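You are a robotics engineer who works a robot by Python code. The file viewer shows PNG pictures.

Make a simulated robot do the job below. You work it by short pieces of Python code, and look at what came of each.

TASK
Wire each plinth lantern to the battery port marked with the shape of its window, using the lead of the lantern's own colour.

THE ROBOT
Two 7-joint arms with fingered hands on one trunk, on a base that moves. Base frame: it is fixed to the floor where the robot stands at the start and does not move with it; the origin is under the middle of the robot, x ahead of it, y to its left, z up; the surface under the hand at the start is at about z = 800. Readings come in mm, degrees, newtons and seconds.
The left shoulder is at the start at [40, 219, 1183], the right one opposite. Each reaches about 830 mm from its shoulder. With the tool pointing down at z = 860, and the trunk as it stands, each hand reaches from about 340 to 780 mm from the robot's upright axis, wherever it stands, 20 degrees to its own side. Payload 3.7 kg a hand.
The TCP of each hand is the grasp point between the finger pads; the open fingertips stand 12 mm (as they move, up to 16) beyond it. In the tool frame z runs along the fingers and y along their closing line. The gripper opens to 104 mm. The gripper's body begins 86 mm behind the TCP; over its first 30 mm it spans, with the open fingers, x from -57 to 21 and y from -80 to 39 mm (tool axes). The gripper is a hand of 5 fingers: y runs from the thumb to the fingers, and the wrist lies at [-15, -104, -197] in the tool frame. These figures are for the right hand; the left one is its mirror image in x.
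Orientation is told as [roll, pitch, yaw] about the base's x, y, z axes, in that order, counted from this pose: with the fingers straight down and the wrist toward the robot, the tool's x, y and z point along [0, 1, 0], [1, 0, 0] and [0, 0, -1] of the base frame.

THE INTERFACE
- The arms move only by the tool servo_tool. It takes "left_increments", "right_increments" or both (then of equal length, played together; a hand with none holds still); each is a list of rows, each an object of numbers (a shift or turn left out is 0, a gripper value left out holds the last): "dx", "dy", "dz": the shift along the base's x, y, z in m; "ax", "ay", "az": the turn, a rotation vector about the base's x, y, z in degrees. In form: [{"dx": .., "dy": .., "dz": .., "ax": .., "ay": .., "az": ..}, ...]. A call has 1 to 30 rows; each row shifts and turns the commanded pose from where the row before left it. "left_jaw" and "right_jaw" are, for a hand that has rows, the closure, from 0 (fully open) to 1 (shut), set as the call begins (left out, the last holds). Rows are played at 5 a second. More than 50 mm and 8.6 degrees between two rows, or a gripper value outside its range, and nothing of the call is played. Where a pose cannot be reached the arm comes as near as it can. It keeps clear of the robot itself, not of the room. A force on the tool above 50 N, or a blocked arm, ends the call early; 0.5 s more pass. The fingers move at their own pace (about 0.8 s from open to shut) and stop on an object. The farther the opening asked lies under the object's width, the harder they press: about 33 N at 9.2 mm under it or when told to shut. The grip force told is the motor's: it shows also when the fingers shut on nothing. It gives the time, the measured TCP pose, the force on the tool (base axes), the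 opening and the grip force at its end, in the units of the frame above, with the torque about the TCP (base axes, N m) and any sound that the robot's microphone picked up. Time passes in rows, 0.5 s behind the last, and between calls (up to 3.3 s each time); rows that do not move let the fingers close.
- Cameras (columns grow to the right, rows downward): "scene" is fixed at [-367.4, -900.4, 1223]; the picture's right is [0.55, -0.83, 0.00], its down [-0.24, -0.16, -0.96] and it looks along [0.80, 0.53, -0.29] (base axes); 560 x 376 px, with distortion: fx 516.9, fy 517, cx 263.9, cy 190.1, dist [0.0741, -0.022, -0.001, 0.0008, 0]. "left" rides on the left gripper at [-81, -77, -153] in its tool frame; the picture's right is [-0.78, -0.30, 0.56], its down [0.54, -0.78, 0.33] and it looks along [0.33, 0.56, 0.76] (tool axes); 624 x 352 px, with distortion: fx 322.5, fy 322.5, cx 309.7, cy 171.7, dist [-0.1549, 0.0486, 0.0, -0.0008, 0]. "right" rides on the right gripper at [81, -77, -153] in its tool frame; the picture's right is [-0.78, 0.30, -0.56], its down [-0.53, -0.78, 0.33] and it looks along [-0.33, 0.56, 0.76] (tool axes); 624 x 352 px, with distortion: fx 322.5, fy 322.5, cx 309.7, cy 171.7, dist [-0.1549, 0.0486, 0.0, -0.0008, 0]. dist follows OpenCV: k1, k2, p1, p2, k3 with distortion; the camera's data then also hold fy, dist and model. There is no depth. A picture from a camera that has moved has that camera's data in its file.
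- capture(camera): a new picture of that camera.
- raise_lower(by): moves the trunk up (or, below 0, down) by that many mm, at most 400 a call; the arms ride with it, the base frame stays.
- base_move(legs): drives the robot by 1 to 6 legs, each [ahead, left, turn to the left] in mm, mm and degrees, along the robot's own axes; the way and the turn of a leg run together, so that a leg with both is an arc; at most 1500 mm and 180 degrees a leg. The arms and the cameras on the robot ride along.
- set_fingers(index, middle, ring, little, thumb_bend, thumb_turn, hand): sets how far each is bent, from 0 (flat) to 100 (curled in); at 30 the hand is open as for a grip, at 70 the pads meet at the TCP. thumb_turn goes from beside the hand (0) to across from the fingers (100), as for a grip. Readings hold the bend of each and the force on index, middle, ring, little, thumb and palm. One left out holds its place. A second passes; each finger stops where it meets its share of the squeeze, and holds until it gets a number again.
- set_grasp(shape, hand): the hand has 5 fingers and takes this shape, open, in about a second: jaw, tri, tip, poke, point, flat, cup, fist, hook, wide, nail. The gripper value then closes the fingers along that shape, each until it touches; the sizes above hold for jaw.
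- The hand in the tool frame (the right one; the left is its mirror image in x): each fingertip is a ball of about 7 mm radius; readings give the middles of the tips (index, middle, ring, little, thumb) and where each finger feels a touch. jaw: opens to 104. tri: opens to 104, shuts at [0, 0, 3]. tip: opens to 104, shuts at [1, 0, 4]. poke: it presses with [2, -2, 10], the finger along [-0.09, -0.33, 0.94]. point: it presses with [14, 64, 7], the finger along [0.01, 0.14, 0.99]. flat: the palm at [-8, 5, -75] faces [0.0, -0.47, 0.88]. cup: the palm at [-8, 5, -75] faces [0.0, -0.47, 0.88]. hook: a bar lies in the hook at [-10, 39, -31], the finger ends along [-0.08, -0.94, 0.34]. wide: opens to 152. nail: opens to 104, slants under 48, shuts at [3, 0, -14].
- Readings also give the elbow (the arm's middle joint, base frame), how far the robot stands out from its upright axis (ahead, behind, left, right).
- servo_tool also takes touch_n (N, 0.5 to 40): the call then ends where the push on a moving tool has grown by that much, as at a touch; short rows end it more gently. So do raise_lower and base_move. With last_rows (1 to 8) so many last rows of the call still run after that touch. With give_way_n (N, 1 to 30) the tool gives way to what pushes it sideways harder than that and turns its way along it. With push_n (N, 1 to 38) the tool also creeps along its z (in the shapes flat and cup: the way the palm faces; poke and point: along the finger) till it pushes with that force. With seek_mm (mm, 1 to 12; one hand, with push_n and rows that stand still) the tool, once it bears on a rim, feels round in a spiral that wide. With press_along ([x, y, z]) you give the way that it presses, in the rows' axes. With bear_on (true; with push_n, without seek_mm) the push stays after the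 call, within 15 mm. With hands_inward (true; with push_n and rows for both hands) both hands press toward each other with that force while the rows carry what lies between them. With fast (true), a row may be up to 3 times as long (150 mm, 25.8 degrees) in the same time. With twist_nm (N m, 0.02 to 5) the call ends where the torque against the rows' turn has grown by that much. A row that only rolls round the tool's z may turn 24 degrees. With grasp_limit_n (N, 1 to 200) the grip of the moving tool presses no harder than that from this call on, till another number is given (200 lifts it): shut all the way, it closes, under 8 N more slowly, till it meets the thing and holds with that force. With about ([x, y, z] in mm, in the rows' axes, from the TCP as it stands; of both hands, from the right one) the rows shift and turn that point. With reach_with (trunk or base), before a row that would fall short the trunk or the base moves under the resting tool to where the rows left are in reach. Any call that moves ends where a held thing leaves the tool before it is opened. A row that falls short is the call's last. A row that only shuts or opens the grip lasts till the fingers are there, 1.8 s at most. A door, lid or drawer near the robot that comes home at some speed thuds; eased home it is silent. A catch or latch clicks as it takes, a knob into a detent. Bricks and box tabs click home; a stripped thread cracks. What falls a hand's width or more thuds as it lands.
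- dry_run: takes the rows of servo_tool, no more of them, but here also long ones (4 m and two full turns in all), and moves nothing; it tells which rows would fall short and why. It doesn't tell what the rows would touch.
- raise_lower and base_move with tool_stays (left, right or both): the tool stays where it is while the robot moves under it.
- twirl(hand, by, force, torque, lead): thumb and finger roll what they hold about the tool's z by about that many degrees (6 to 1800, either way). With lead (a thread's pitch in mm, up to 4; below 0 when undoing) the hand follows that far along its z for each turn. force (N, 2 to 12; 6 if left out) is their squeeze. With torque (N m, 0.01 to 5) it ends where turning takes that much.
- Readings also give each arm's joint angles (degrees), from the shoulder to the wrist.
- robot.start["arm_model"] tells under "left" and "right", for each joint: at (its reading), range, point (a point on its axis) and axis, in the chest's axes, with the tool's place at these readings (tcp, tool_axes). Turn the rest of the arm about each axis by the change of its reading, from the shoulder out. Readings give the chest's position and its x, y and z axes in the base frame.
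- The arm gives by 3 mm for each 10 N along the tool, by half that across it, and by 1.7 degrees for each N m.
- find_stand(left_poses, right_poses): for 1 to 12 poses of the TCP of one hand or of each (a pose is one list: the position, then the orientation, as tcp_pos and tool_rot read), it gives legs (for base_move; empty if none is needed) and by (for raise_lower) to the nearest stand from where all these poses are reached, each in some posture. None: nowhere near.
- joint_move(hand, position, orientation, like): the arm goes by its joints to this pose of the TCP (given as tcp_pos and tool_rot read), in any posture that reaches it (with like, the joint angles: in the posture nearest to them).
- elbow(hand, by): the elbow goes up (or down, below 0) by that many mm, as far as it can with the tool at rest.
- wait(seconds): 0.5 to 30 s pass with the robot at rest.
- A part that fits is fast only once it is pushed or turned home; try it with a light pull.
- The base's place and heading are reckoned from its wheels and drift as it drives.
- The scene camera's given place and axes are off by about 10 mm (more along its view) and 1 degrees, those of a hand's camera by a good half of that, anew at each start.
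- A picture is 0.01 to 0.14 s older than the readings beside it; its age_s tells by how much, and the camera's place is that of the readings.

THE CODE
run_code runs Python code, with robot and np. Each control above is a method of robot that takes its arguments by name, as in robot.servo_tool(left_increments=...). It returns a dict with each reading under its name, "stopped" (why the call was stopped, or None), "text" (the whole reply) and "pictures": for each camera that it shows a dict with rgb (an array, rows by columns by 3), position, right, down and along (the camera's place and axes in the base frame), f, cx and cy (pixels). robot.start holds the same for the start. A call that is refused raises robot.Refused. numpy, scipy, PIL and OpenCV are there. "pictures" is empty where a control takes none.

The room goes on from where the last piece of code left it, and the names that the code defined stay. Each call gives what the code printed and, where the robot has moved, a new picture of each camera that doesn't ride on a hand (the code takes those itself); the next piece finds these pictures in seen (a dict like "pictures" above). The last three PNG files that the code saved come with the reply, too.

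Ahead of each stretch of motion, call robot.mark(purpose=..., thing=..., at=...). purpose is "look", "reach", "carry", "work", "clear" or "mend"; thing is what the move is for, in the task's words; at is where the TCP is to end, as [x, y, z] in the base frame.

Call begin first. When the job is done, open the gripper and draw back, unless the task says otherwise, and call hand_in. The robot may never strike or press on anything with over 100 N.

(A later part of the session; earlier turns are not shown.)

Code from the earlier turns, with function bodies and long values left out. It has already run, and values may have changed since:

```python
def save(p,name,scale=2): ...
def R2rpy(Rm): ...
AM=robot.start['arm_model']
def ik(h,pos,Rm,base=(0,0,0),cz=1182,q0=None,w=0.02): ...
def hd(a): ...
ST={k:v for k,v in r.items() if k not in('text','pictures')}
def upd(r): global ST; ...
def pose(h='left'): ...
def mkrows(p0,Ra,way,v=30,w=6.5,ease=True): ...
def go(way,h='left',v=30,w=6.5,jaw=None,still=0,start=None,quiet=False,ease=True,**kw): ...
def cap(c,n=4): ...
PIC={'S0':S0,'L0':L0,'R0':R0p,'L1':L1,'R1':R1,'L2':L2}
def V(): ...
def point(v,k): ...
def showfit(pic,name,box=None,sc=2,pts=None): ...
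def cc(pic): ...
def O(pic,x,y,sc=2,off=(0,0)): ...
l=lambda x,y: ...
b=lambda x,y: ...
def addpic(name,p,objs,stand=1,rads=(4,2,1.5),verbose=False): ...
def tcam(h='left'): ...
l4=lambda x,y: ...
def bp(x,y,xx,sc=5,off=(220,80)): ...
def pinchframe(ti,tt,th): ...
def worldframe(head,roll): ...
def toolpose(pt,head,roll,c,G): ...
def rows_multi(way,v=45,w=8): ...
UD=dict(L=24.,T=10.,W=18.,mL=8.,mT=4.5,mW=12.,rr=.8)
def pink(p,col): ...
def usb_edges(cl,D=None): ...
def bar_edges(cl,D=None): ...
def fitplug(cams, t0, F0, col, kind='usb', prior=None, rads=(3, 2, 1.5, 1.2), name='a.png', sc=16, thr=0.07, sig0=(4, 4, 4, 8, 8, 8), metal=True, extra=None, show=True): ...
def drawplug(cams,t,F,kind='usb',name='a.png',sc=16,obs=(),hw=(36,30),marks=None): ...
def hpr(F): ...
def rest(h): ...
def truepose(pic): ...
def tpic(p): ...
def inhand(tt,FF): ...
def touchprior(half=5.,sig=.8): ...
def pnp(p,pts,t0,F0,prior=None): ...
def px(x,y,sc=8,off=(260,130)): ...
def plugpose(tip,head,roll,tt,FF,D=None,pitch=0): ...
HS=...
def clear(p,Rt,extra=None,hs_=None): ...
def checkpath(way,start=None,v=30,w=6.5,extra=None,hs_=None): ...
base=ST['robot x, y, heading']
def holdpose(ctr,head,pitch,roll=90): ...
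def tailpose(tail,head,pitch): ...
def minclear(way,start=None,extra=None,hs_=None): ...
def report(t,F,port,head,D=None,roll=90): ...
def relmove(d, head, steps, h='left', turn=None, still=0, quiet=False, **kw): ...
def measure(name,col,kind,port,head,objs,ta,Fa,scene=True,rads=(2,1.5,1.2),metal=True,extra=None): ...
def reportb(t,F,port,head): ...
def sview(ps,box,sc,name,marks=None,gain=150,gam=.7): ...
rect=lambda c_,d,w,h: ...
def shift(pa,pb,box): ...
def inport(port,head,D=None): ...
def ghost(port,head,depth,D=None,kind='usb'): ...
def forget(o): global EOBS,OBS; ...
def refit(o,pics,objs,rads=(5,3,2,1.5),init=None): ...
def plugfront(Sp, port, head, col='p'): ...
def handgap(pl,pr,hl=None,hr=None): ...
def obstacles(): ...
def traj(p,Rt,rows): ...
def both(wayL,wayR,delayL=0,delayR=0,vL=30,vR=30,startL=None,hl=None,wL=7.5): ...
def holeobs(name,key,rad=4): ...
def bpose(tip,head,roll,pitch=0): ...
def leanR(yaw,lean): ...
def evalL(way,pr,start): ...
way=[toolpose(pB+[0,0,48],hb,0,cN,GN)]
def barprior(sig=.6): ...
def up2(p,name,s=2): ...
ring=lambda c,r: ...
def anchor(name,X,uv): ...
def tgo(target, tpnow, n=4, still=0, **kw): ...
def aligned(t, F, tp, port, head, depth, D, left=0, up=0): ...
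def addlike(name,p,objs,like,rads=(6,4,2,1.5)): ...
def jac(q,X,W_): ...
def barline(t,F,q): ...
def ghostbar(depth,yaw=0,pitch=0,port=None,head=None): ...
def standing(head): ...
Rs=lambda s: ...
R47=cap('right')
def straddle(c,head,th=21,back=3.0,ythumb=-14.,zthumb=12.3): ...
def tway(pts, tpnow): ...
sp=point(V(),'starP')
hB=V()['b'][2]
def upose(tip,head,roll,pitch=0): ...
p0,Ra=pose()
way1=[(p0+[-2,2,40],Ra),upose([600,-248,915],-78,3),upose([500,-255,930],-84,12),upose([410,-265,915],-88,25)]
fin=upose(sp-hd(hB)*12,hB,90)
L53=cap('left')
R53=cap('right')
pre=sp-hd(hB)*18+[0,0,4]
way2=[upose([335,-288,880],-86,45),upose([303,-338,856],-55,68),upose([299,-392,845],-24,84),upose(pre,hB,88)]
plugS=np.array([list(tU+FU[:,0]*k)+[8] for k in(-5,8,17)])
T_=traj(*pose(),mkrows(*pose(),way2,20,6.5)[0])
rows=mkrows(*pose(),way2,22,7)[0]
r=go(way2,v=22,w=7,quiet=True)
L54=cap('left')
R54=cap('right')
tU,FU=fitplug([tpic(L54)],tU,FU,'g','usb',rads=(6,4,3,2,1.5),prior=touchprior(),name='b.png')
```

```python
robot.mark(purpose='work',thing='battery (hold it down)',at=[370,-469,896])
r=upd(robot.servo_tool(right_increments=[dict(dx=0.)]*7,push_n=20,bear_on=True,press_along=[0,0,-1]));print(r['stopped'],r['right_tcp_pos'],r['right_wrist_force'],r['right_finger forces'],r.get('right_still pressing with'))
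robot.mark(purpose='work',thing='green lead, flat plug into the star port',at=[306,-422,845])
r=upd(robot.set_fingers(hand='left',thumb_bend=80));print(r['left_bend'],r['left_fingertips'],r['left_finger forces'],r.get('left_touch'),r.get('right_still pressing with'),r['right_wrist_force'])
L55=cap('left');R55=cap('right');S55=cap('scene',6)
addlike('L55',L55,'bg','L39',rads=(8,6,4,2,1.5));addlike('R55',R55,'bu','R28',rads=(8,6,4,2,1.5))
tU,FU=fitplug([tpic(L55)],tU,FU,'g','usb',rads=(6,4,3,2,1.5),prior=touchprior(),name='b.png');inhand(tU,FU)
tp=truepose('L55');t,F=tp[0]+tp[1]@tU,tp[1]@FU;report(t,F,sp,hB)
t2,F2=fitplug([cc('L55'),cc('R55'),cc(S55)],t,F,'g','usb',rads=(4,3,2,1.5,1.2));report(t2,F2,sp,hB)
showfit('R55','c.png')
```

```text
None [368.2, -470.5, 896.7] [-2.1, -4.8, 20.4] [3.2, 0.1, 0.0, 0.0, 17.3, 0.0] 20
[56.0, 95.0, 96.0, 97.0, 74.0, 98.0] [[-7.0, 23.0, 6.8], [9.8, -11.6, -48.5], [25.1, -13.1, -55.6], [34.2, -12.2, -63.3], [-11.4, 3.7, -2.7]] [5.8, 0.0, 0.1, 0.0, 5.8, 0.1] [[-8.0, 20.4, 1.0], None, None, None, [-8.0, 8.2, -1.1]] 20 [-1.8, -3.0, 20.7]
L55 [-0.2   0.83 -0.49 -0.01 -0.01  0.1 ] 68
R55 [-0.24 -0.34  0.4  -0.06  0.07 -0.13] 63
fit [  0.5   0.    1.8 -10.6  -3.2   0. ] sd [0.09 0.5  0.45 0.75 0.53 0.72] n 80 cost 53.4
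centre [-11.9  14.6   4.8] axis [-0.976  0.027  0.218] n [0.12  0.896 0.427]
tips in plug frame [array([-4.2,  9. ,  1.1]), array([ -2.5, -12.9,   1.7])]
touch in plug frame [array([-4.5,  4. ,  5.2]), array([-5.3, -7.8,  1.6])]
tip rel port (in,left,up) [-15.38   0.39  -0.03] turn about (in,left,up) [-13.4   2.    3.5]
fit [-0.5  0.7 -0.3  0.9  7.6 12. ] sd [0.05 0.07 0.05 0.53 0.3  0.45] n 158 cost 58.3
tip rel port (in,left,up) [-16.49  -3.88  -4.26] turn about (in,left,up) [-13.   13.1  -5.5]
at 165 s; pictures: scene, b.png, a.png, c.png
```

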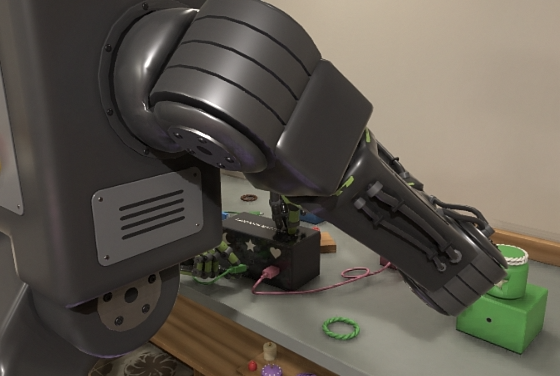

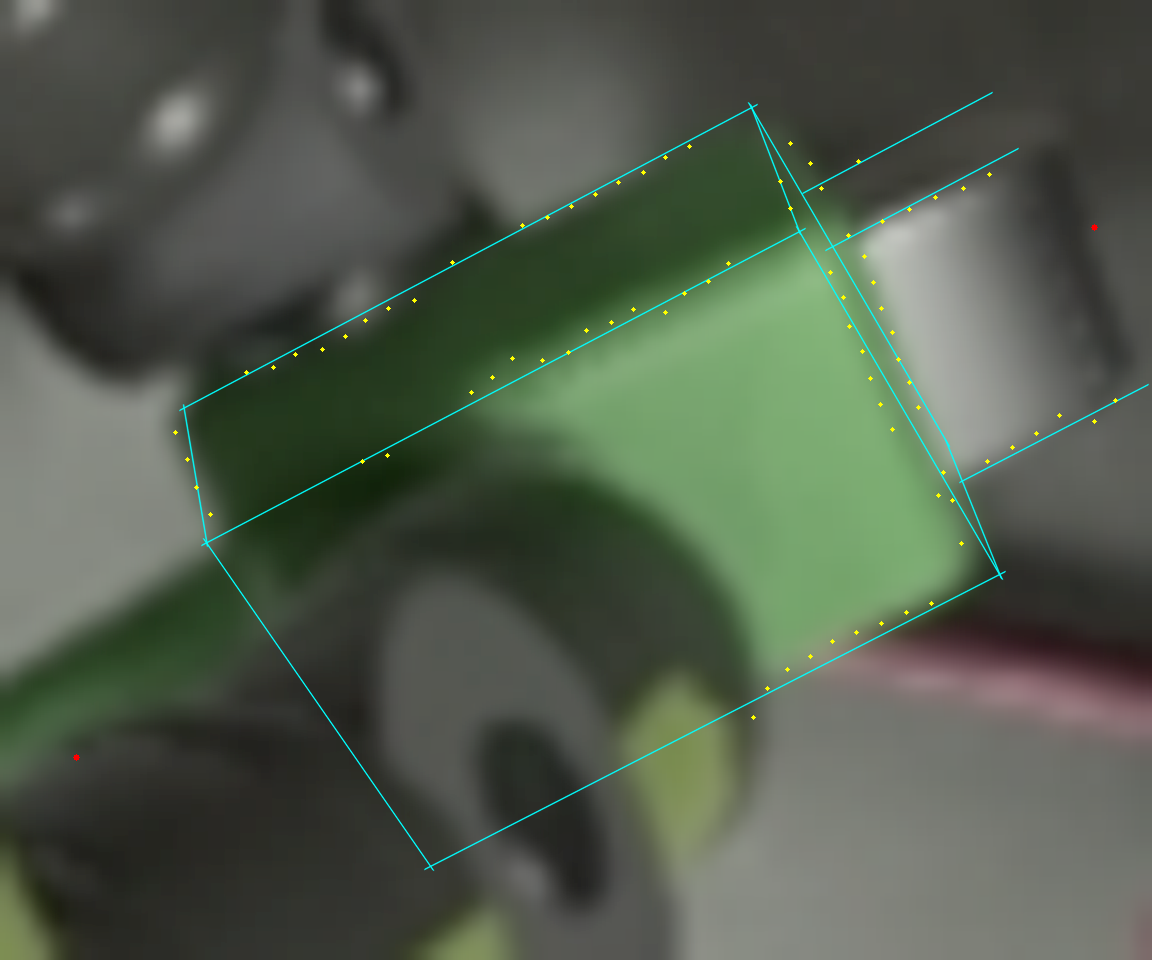

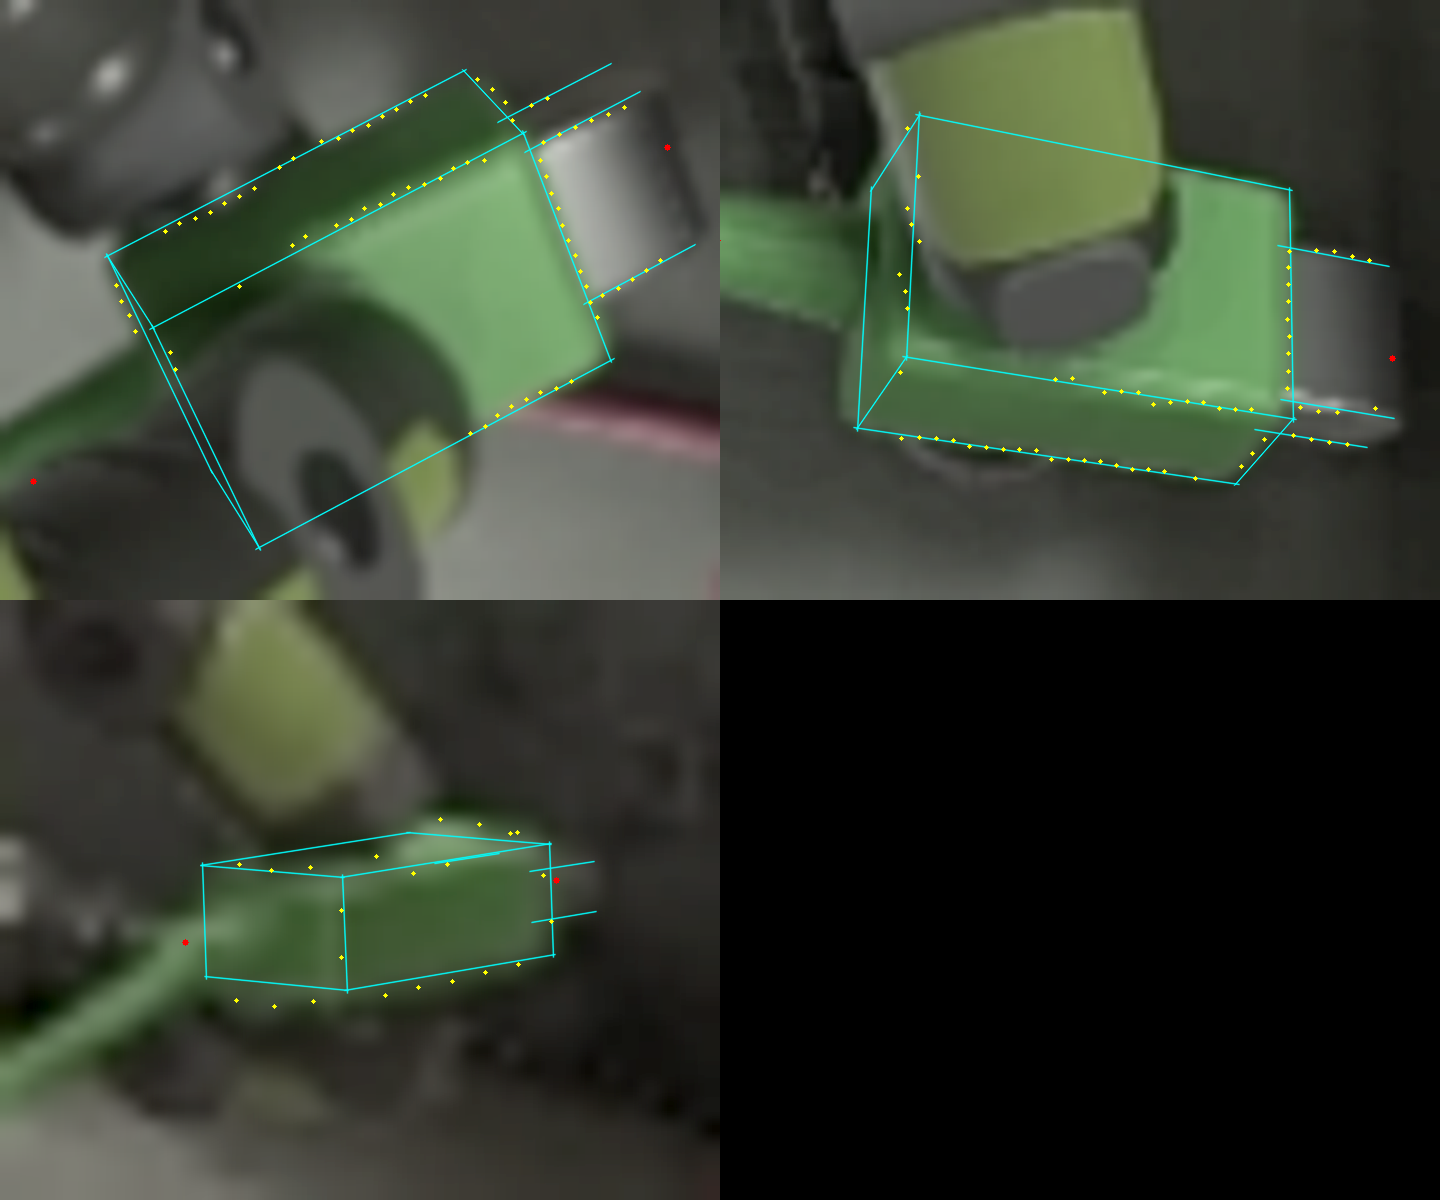

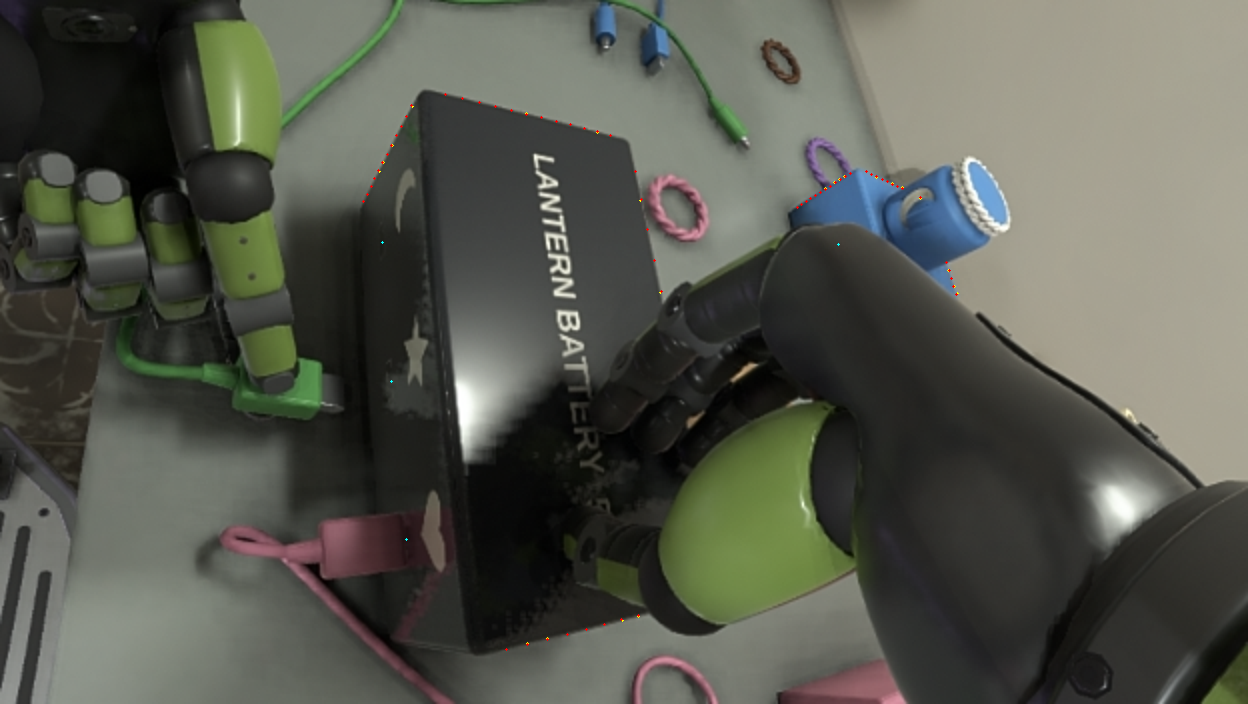

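```python
r=upd(robot.set_fingers(hand='left',index=72,thumb_turn=98.4));print(r['left_bend'],r['left_fingertips'],r['left_finger forces'],r.get('left_touch'),r.get('right_still pressing with'),r['right_wrist_force'])
def meas3(n,port,head,col,t0,F0,likeL,likeR,objsL='bg',objsR='bu',scene=True,rads=(5,4,3,2,1.5,1.2),kind='usb',metal=True):
    Lp=cap('left');Rp=cap('right');Sp=cap('scene',6);globals().update({'L%d'%n:Lp,'R%d'%n:Rp,'S%d'%n:Sp})
    addlike('L%d'%n,Lp,objsL,likeL);addlike('R%d'%n,Rp,objsR,likeR)
    tp=truepose('L%d'%n);t,F=tp[0]+tp[1]@t0,tp[1]@F0
    t,F=fitplug([cc('L%d'%n),cc('R%d'%n)]+([cc(Sp)] if scene else []),t,F,col,kind,rads=rads,metal=metal)
    report(t,F,port,head) if kind=='usb' else reportb(t,F,port,head)
    t0,F0=tp[1].T@(t-tp[0]),tp[1].T@F;inhand(t0,F0);return tp,t,F,t0,F0
tp,t,F,tU,FU=meas3(56,sp,hB,'g',tU,FU,'L55','R55')
```

```text
[56.0, 95.0, 96.0, 97.0, 74.0, 100.0] [[-6.4, 22.0, 6.3], [9.8, -11.6, -48.5], [25.1, -13.1, -55.6], [34.2, -12.2, -63.3], [-6.7, 4.6, -3.2]] [7.5, 0.0, 0.0, 0.1, 7.4, 0.0] [[-7.2, 20.8, 2.3], None, None, None, [-6.8, 9.5, -0.3]] 20 [-2.9, -3.7, 19.6]
L56 [-0.15  0.87 -0.58 -0.03 -0.02  0.09] 68
R56 [-0.68  0.03  0.38 -0.12  0.02 -0.19] 64
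fit [-1.8  0.5 -0.7  4.7 10.  -2.6] sd [0.05 0.08 0.05 0.49 0.3  0.45] n 164 cost 57.3
tip rel port (in,left,up) [-17.41  -4.28   1.56] turn about (in,left,up) [-8.8 -1.6 -6.2]
centre [-10.   14.7   5.2] axis [-0.932 -0.085  0.352] n [0.055 0.928 0.369]
tips in plug frame [array([-3.6,  7.4,  0.4]), array([ -5.2, -12.3,   2.4])]
touch in plug frame [array([-4.1,  4.7,  3.7]), array([-4.5, -6.7,  1.7])]
at 166 s; pictures: scene, a.png
```

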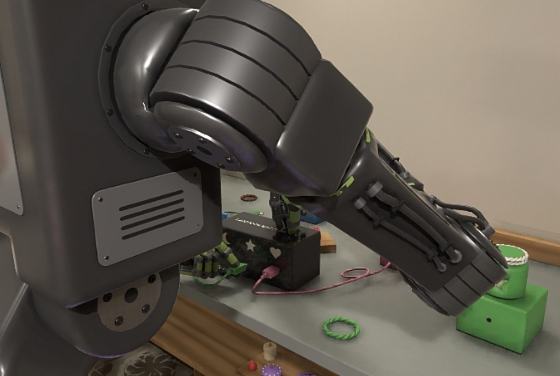

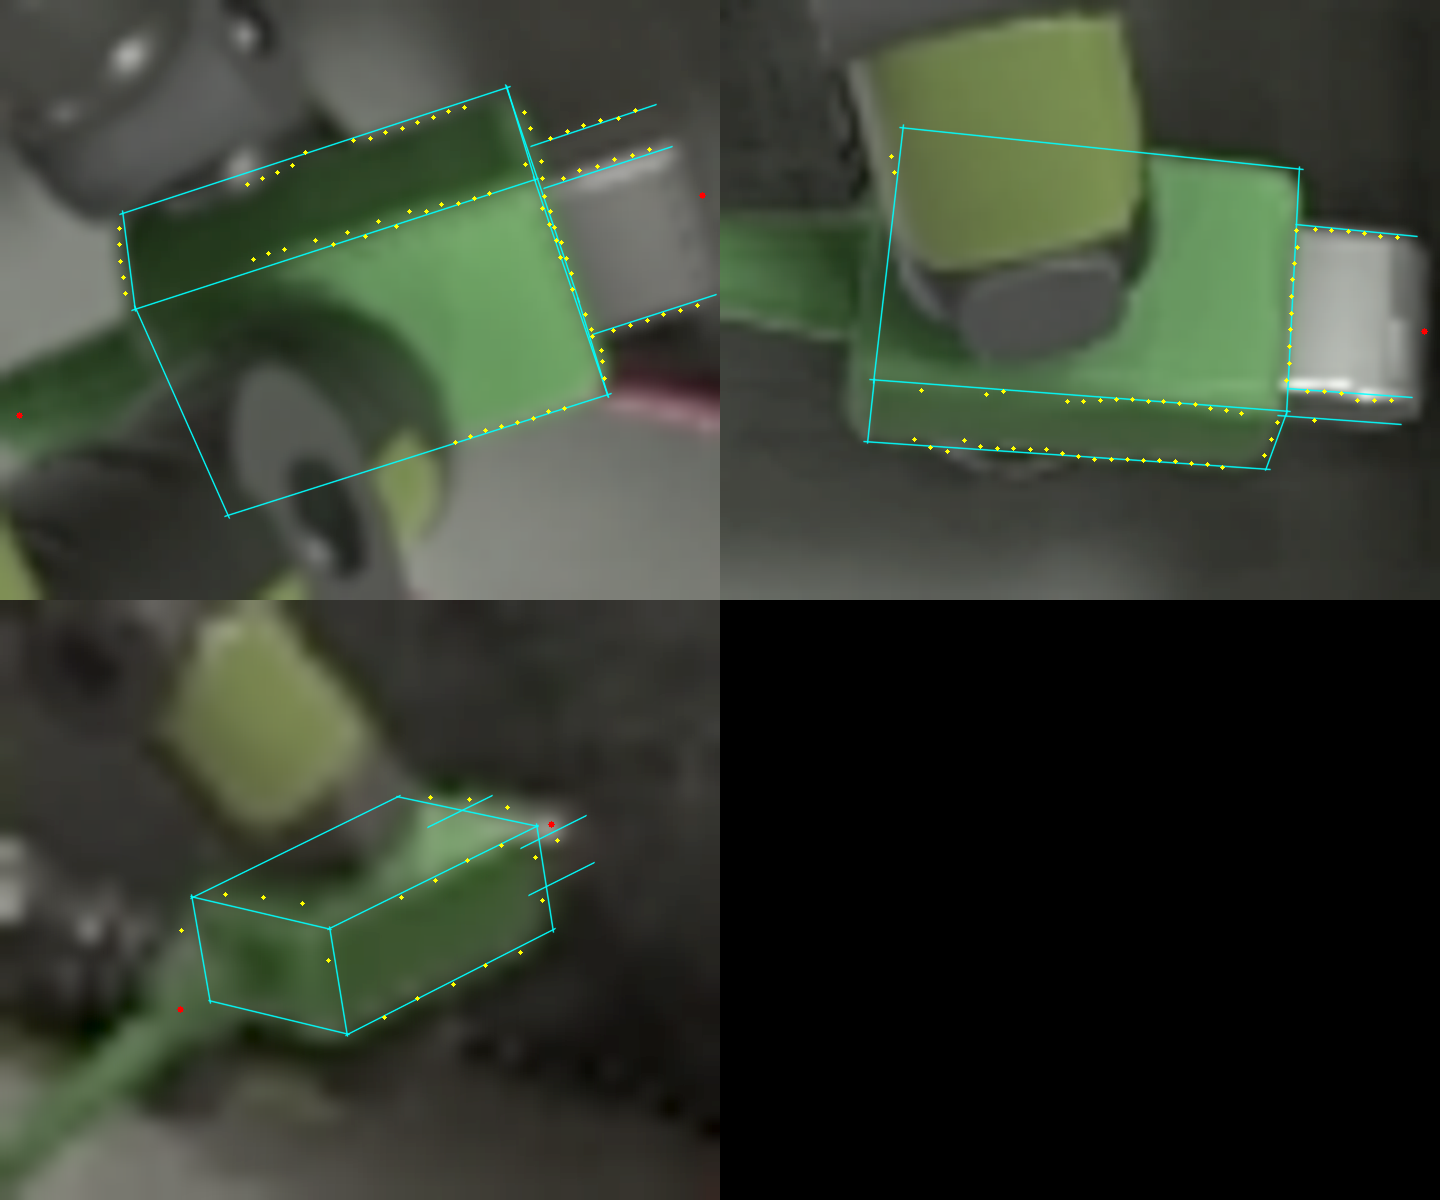

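```python
print(AM['left']['range'],ST["left joints allow a turn about the tool's z of"],ST['left_joint angles'])
tgt=upose(sp-hd(hB)*3.5,hB,90);way=tway([tgt],tp);print(way[0][0],R2rpy(way[0][1]),[(round(a,1),b,c) for a,b,c in clear(*upose(sp+hd(hB)*9,hB,90),hs_=HS)[:3]])
rows=mkrows(*pose(),way,5,3)[0];txt=robot.dry_run(left_increments=rows)['text'];print(txt[:200])
if txt.startswith('every row'):
    r=go(way,v=5,w=3,quiet=True);print(r['stopped'],pose()[0]-way[0][0],r['left_joint angles'],r['left_finger forces'],r['left_wrist_force'])
    tp,t,F,tU,FU=meas3(57,sp,hB,'g',tU,FU,'L56','R56',rads=(3,2,1.5,1.2))
    def portpoly(P,head,w=6.3,h=2.5): 
        W_=worldframe(head,0);return [P+W_@[0,a*w,b*h] for a,b in((1,1),(-1,1),(-1,-1),(1,-1))]
    sview([R57,R47],(150,170,215,220),11,'b.png',[portpoly(sp,hB)],gain=110) if 'R47' in PIC else sview([R57],(150,170,215,220),16,'b.png',[portpoly(sp,hB)],gain=110)
    sview([S57],(222,250,262,285),26,'c.png',[portpoly(sp,hB)],gain=110)
```

```text
Traceback (most recent call last):
  File "code109", line 1, in <module>
    print(AM['left']['range'],ST["left joints allow a turn about the tool's z of"],ST['left_joint angles'])
                              ~~^^^^^^^^^^^^^^^^^^^^^^^^^^^^^^^^^^^^^^^^^^^^^^^^^^
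KeyError: "left joints allow a turn about the tool's z of"
at 166 s; pictures: none, as the robot has not moved
```

```python
print(AM['left']['range'],ST['left_joint angles'])
def portpoly(P,head,w=6.3,h=2.5): 
    W_=worldframe(head,0);return [P+W_@[0,a*w,b*h] for a,b in((1,1),(-1,1),(-1,-1),(1,-1))]
tgt=upose(sp-hd(hB)*3.5,hB,90);way=tway([tgt],tp);print(way[0][0],R2rpy(way[0][1]),[(round(a,1),b,c) for a,b,c in clear(*upose(sp+hd(hB)*9,hB,90),hs_=HS)[:3]])
rows=mkrows(*pose(),way,5,3)[0];txt=robot.dry_run(left_increments=rows)['text'];print(txt[:200])
if txt.startswith('every row'):
    r=go(way,v=5,w=3,quiet=True);print(r['stopped'],pose()[0]-way[0][0],r['left_joint angles'],r['left_finger forces'],r['left_wrist_force'])
    tp,t,F,tU,FU=meas3(57,sp,hB,'g',tU,FU,'L56','R56',rads=(3,2,1.5,1.2))
    sview([R57],(150,170,215,220),16,'b.png',[portpoly(sp,hB)],gain=110)
    sview([S57],(222,250,262,285),26,'c.png',[portpoly(sp,hB)],gain=110)
```

```text
[[-66.0, 170.0], [-23.0, 147.0], [-147.0, 147.0], [2.0, 144.0], [-164.0, 164.0], [-115.0, 115.0], [-172.0, 172.0]] [31.5, 65.4, -69.9, 130.7, 53.8, -39.4, 171.7]
[ 292.5 -424.6  848.7] [-8.6 68.  97.8] [(np.float64(8.7), 'b', 0), (np.float64(16.7), 'table', 1), (np.float64(147.7), 'knob', 0)]
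every row is in reach
left fingertips at the last pose, as now bent (base frame): [[300.0, -420.0, 826.0], [270.0, -387.0, 876.0], [254.0, -385.0, 880.0], [243.0, -382.0, 881.0], [299.0, -417.0, 846.0
None [-0.   1.4 -0.9] [12.4, 50.4, -42.1, 133.3, 45.8, -68.8, 173.0] [7.7, 0.0, 0.0, 0.0, 7.4, 0.0] [-0.4, -0.4, 0.0]
L57 [ 0.08  0.36 -0.61  0.01  0.02  0.01] 27
R57 [-0.37  0.38  0.45  0.01  0.06 -0.16] 63
fit [-0.4 -0.4  0.4  1.9 -0.  -1.1] sd [0.06 0.09 0.05 0.49 0.33 0.54] n 138 cost 37.0
tip rel port (in,left,up) [-3.81 -0.1   0.28] turn about (in,left,up) [ 2.1 -1.3  0.3]
centre [-9.8 14.6  4.6] axis [-0.933 -0.103  0.344] n [0.024 0.938 0.346]
tips in plug frame [array([-3.3,  7.6, -0.2]), array([ -4.5, -12. ,   2.4])]
touch in plug frame [array([-4.4,  3.5,  3.2]), array([-3.8, -6.9,  2.3])]
at 168 s; pictures: scene, a.png, b.png, c.png
```

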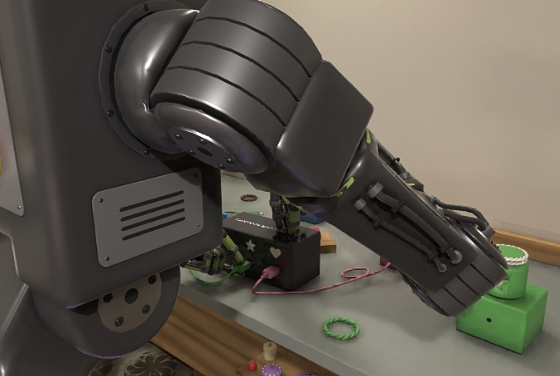

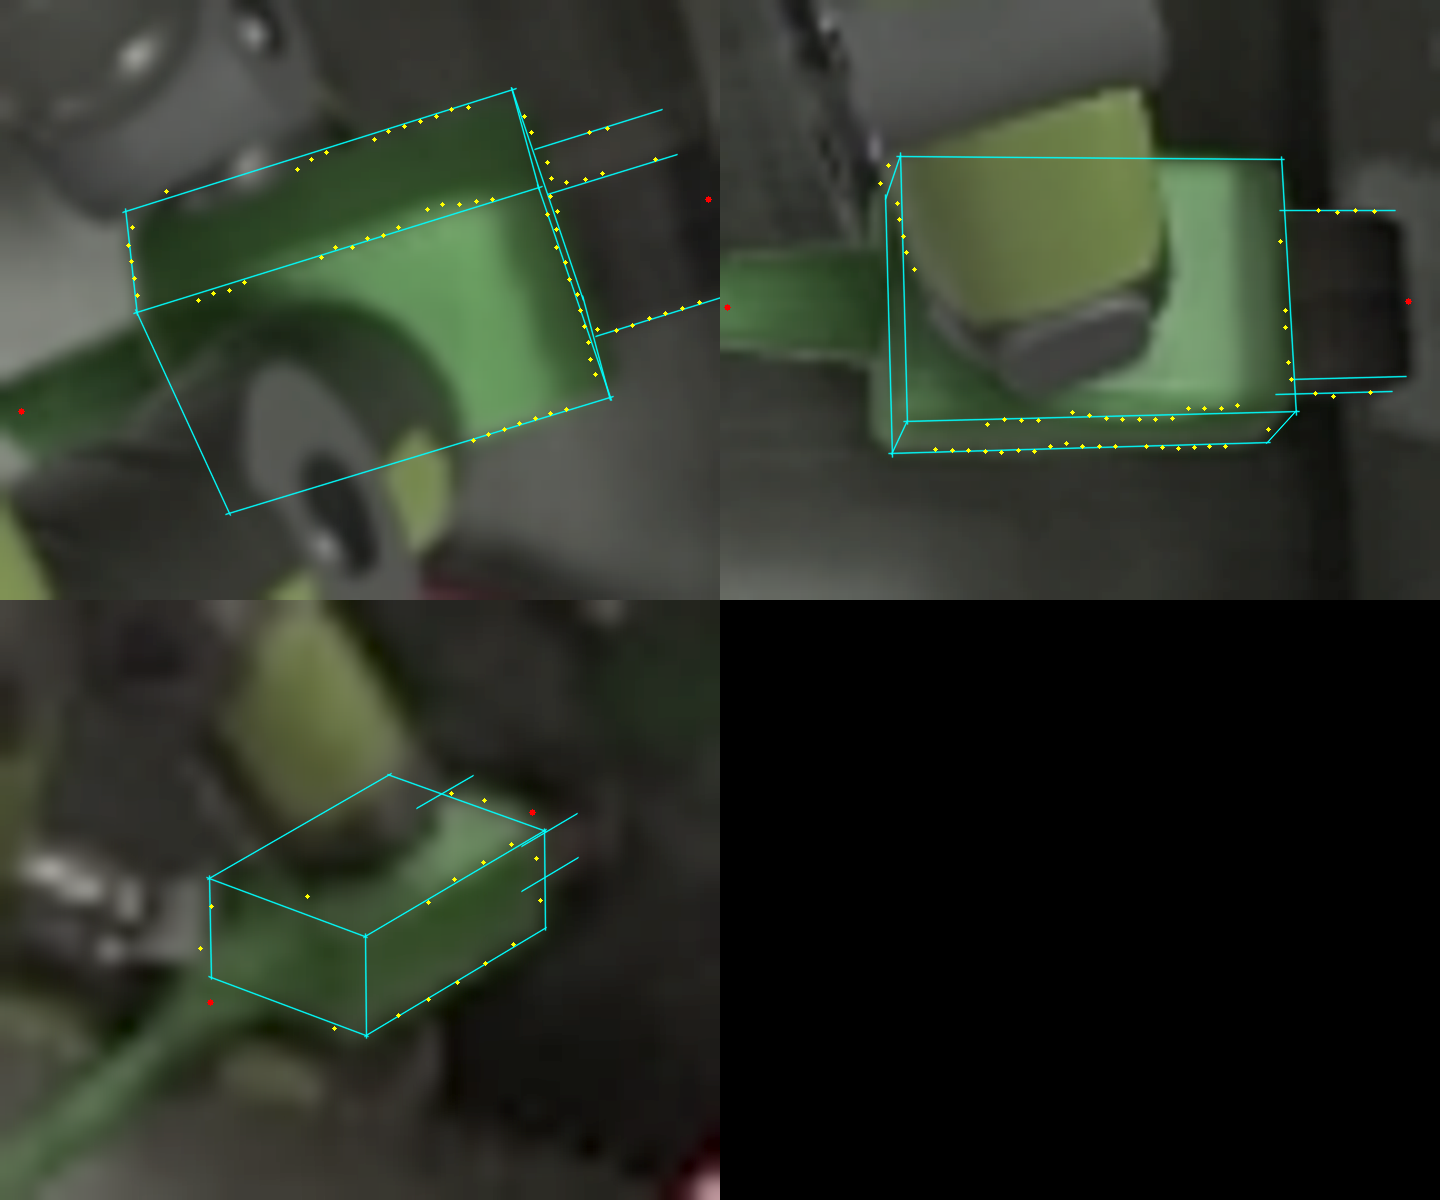

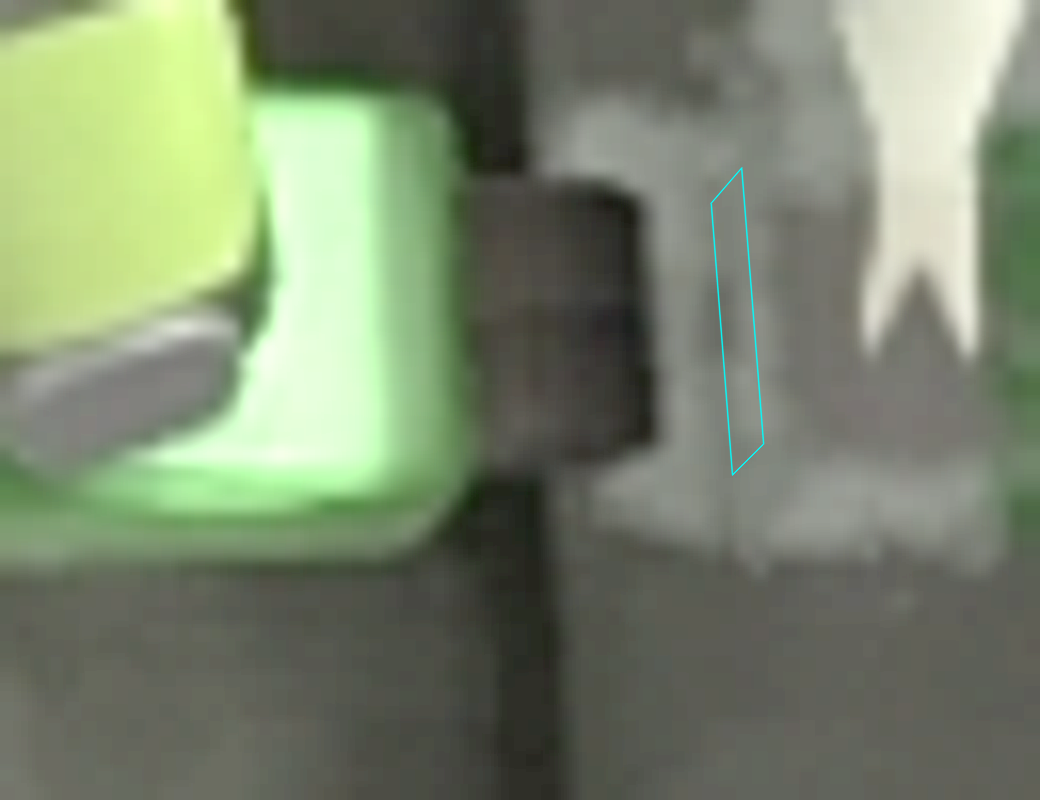

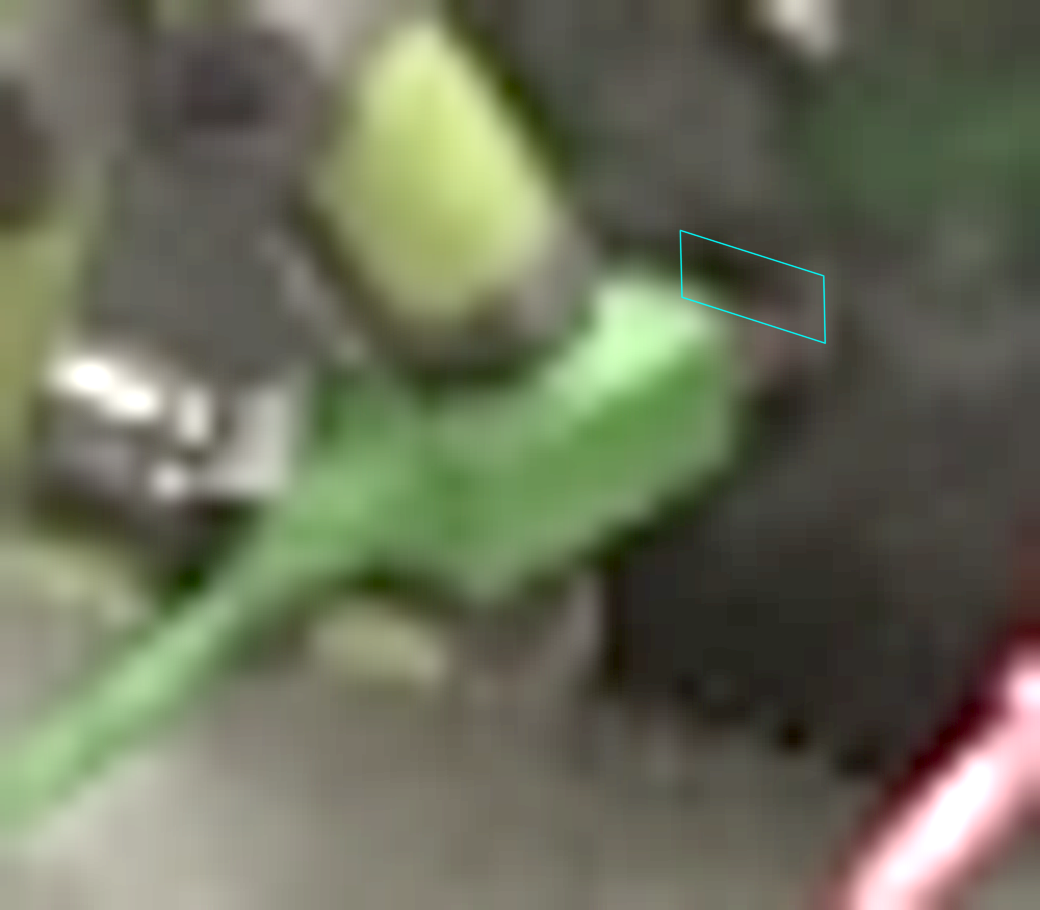

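```python
addlike('R47',R47,'bu','R57')
sview([R47],(175,170,215,210),24,'b.png',[portpoly(sp,hB)],gain=90)
hp_=point(V(),'heartP');Fh=worldframe(hB,90);th_=hp_-Fh[:,0]*12.5
a1,a2=fitplug([cc('R57'),cc(S57),cc('L56')],th_,Fh,'p','usb',rads=(3,2,1.5),metal=False,name='c.png');report(a1,a2,hp_,hB)
```

```text
R47 [-0.07  0.07  0.91 -0.03 -0.01 -0.11] 64
fit [-2.   0.3 -0.2 -0.1 -0.1 -1. ] sd [0.1  0.07 0.04 0.42 0.37 0.61] n 111 cost 30.3
tip rel port (in,left,up) [ 7.01 -0.22  0.09] turn about (in,left,up) [-0.1 -1.   0.1]
at 168 s; pictures: b.png, c.png
```

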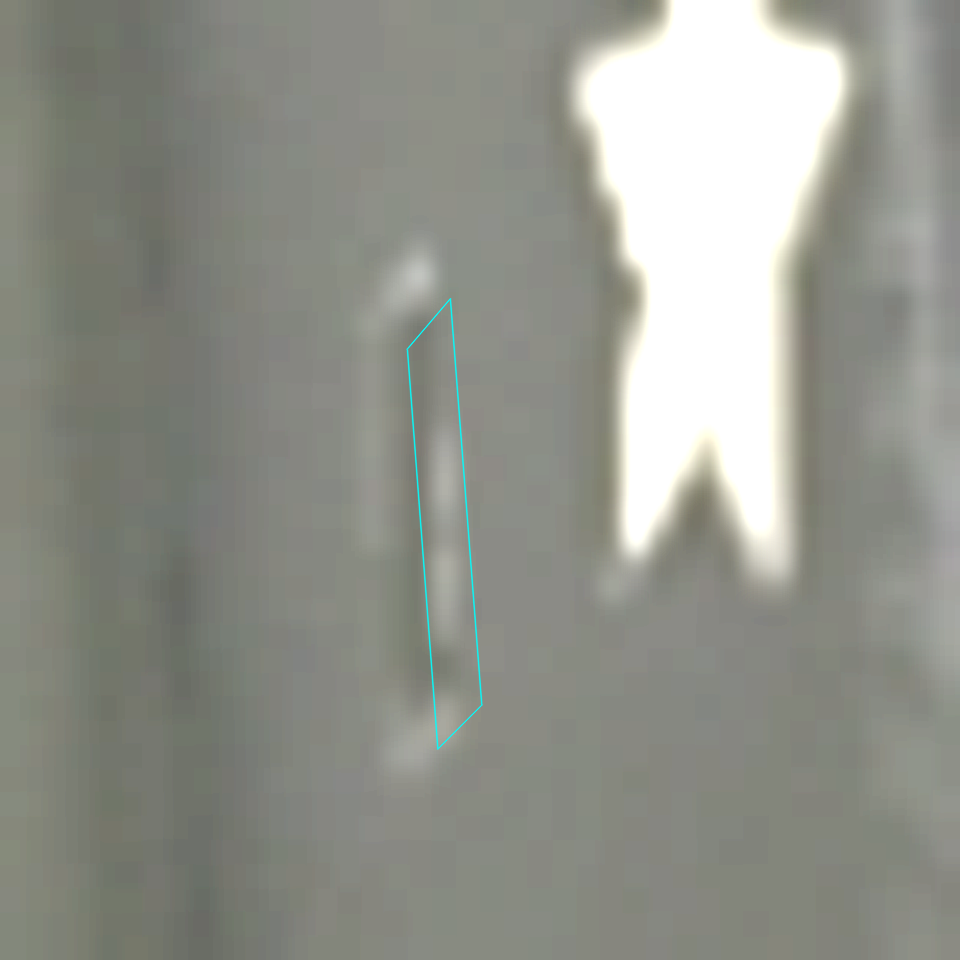

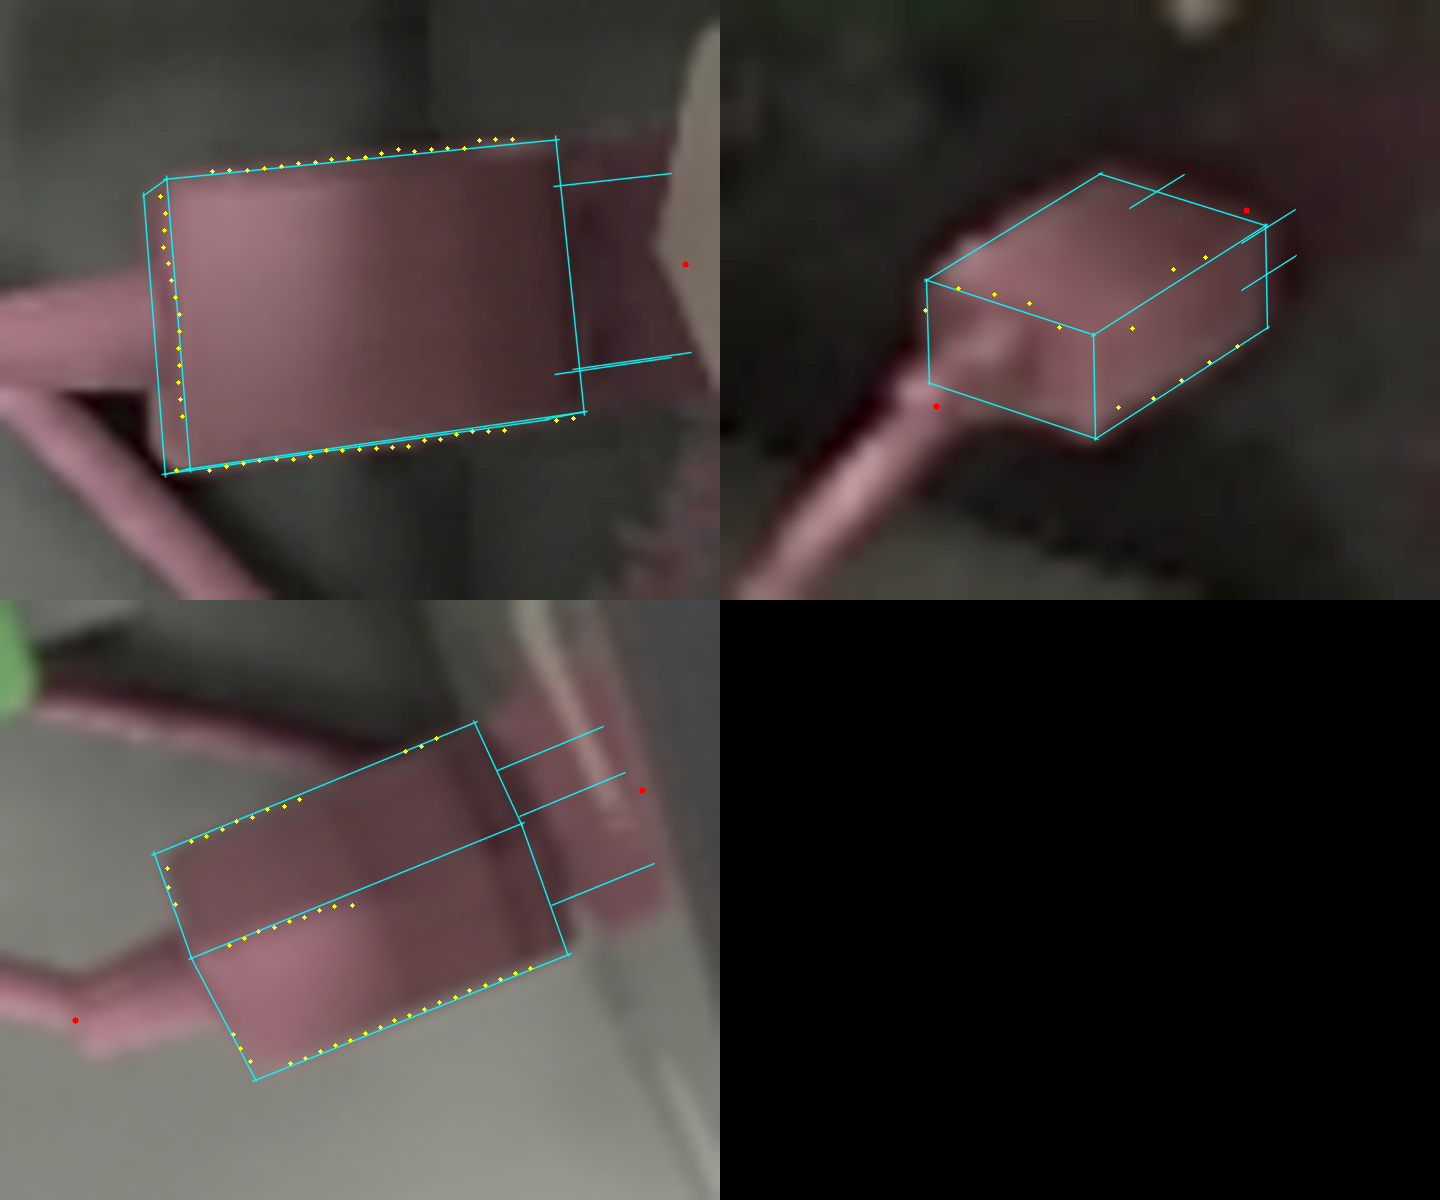

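```python
r=relmove([(9,0,-.2)],hB,[7],touch_n=4,quiet=True);print(r['stopped'],r['left_tcp_pos'],worldframe(hB,0).T@r['left_wrist_force'],r['left_finger forces'],r.get('heard'))
tp,t,F,tU,FU=meas3(58,sp,hB,'g',tU,FU,'L57','R57',rads=(3,2,1.5,1.2),metal=False)
```

```text
stopped in row 7 (left hand): the force on the tool changed by as much as was asked; the commanded pose now lies on the row's line, as far along as the tool got [298.7, -423.2, 848.8] [-2.5  0.1 -0.5] [7.7, 0.0, 0.0, 0.0, 7.6, 0.1] None
L58 [ 0.77  0.9   1.26  0.16 -0.11  0.05] 34
R58 [-0.69  0.29  1.35 -0.01 -0.01 -0.05] 64
fit [ 0.2  1.1 -1.3 -4.4 -0.4  6.6] sd [0.06 0.09 0.04 0.59 0.35 0.63] n 127 cost 44.1
tip rel port (in,left,up) [ 1.05  0.26 -1.67] turn about (in,left,up) [-2.3  5.5  0.8]
centre [-9.4 15.1  6.2] axis [-0.925  0.007  0.379] n [0.159 0.915 0.371]
tips in plug frame [array([-3.2,  8.5,  1. ]), array([ -4.8, -11.8,   2.8])]
touch in plug frame [array([-3.2,  4. ,  4.6]), array([-6.3, -6.6,  3. ])]
at 170 s; pictures: scene, a.png
```

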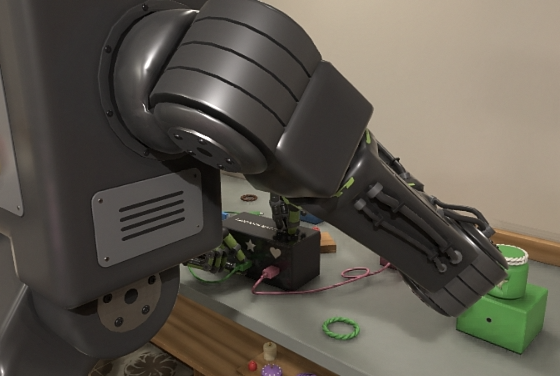

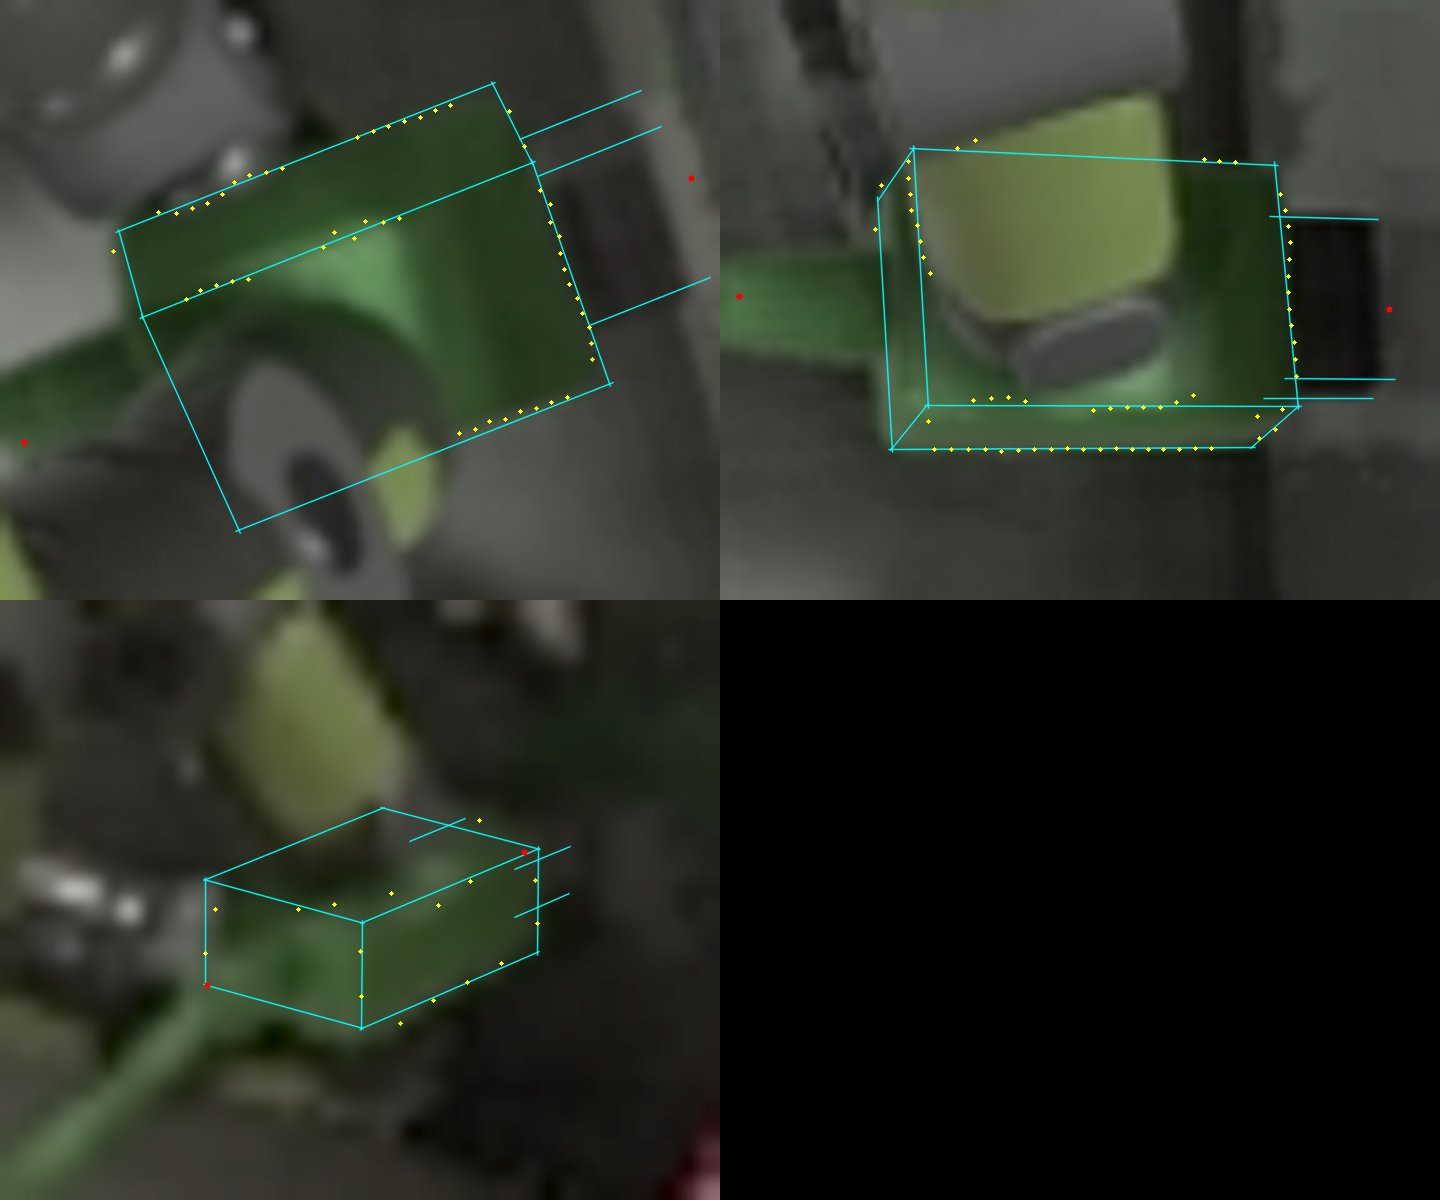

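```python
sview([L57,L58],(280,155,370,215),8,'a.png',gain=110)
sview([R57,R58],(110,165,215,220),7,'b.png',gain=110)
sview([S57,S58],(215,250,262,288),15,'c.png',gain=110)
print(ST['left_tool_rot'],ST['left_fingertips'],L57['st']['left_tool_rot'],L57['st']['left_tcp_pos'])
```

```text
[-8.5, 67.9, 98.3] [[-5.5, 23.3, 7.3], [9.8, -11.6, -48.5], [25.1, -13.1, -55.6], [34.2, -12.2, -63.3], [-7.8, 5.4, -2.4]] [-9.0, 68.0, 97.9] [292.5, -423.2, 847.8]
at 170 s; pictures: a.png, b.png, c.png
```

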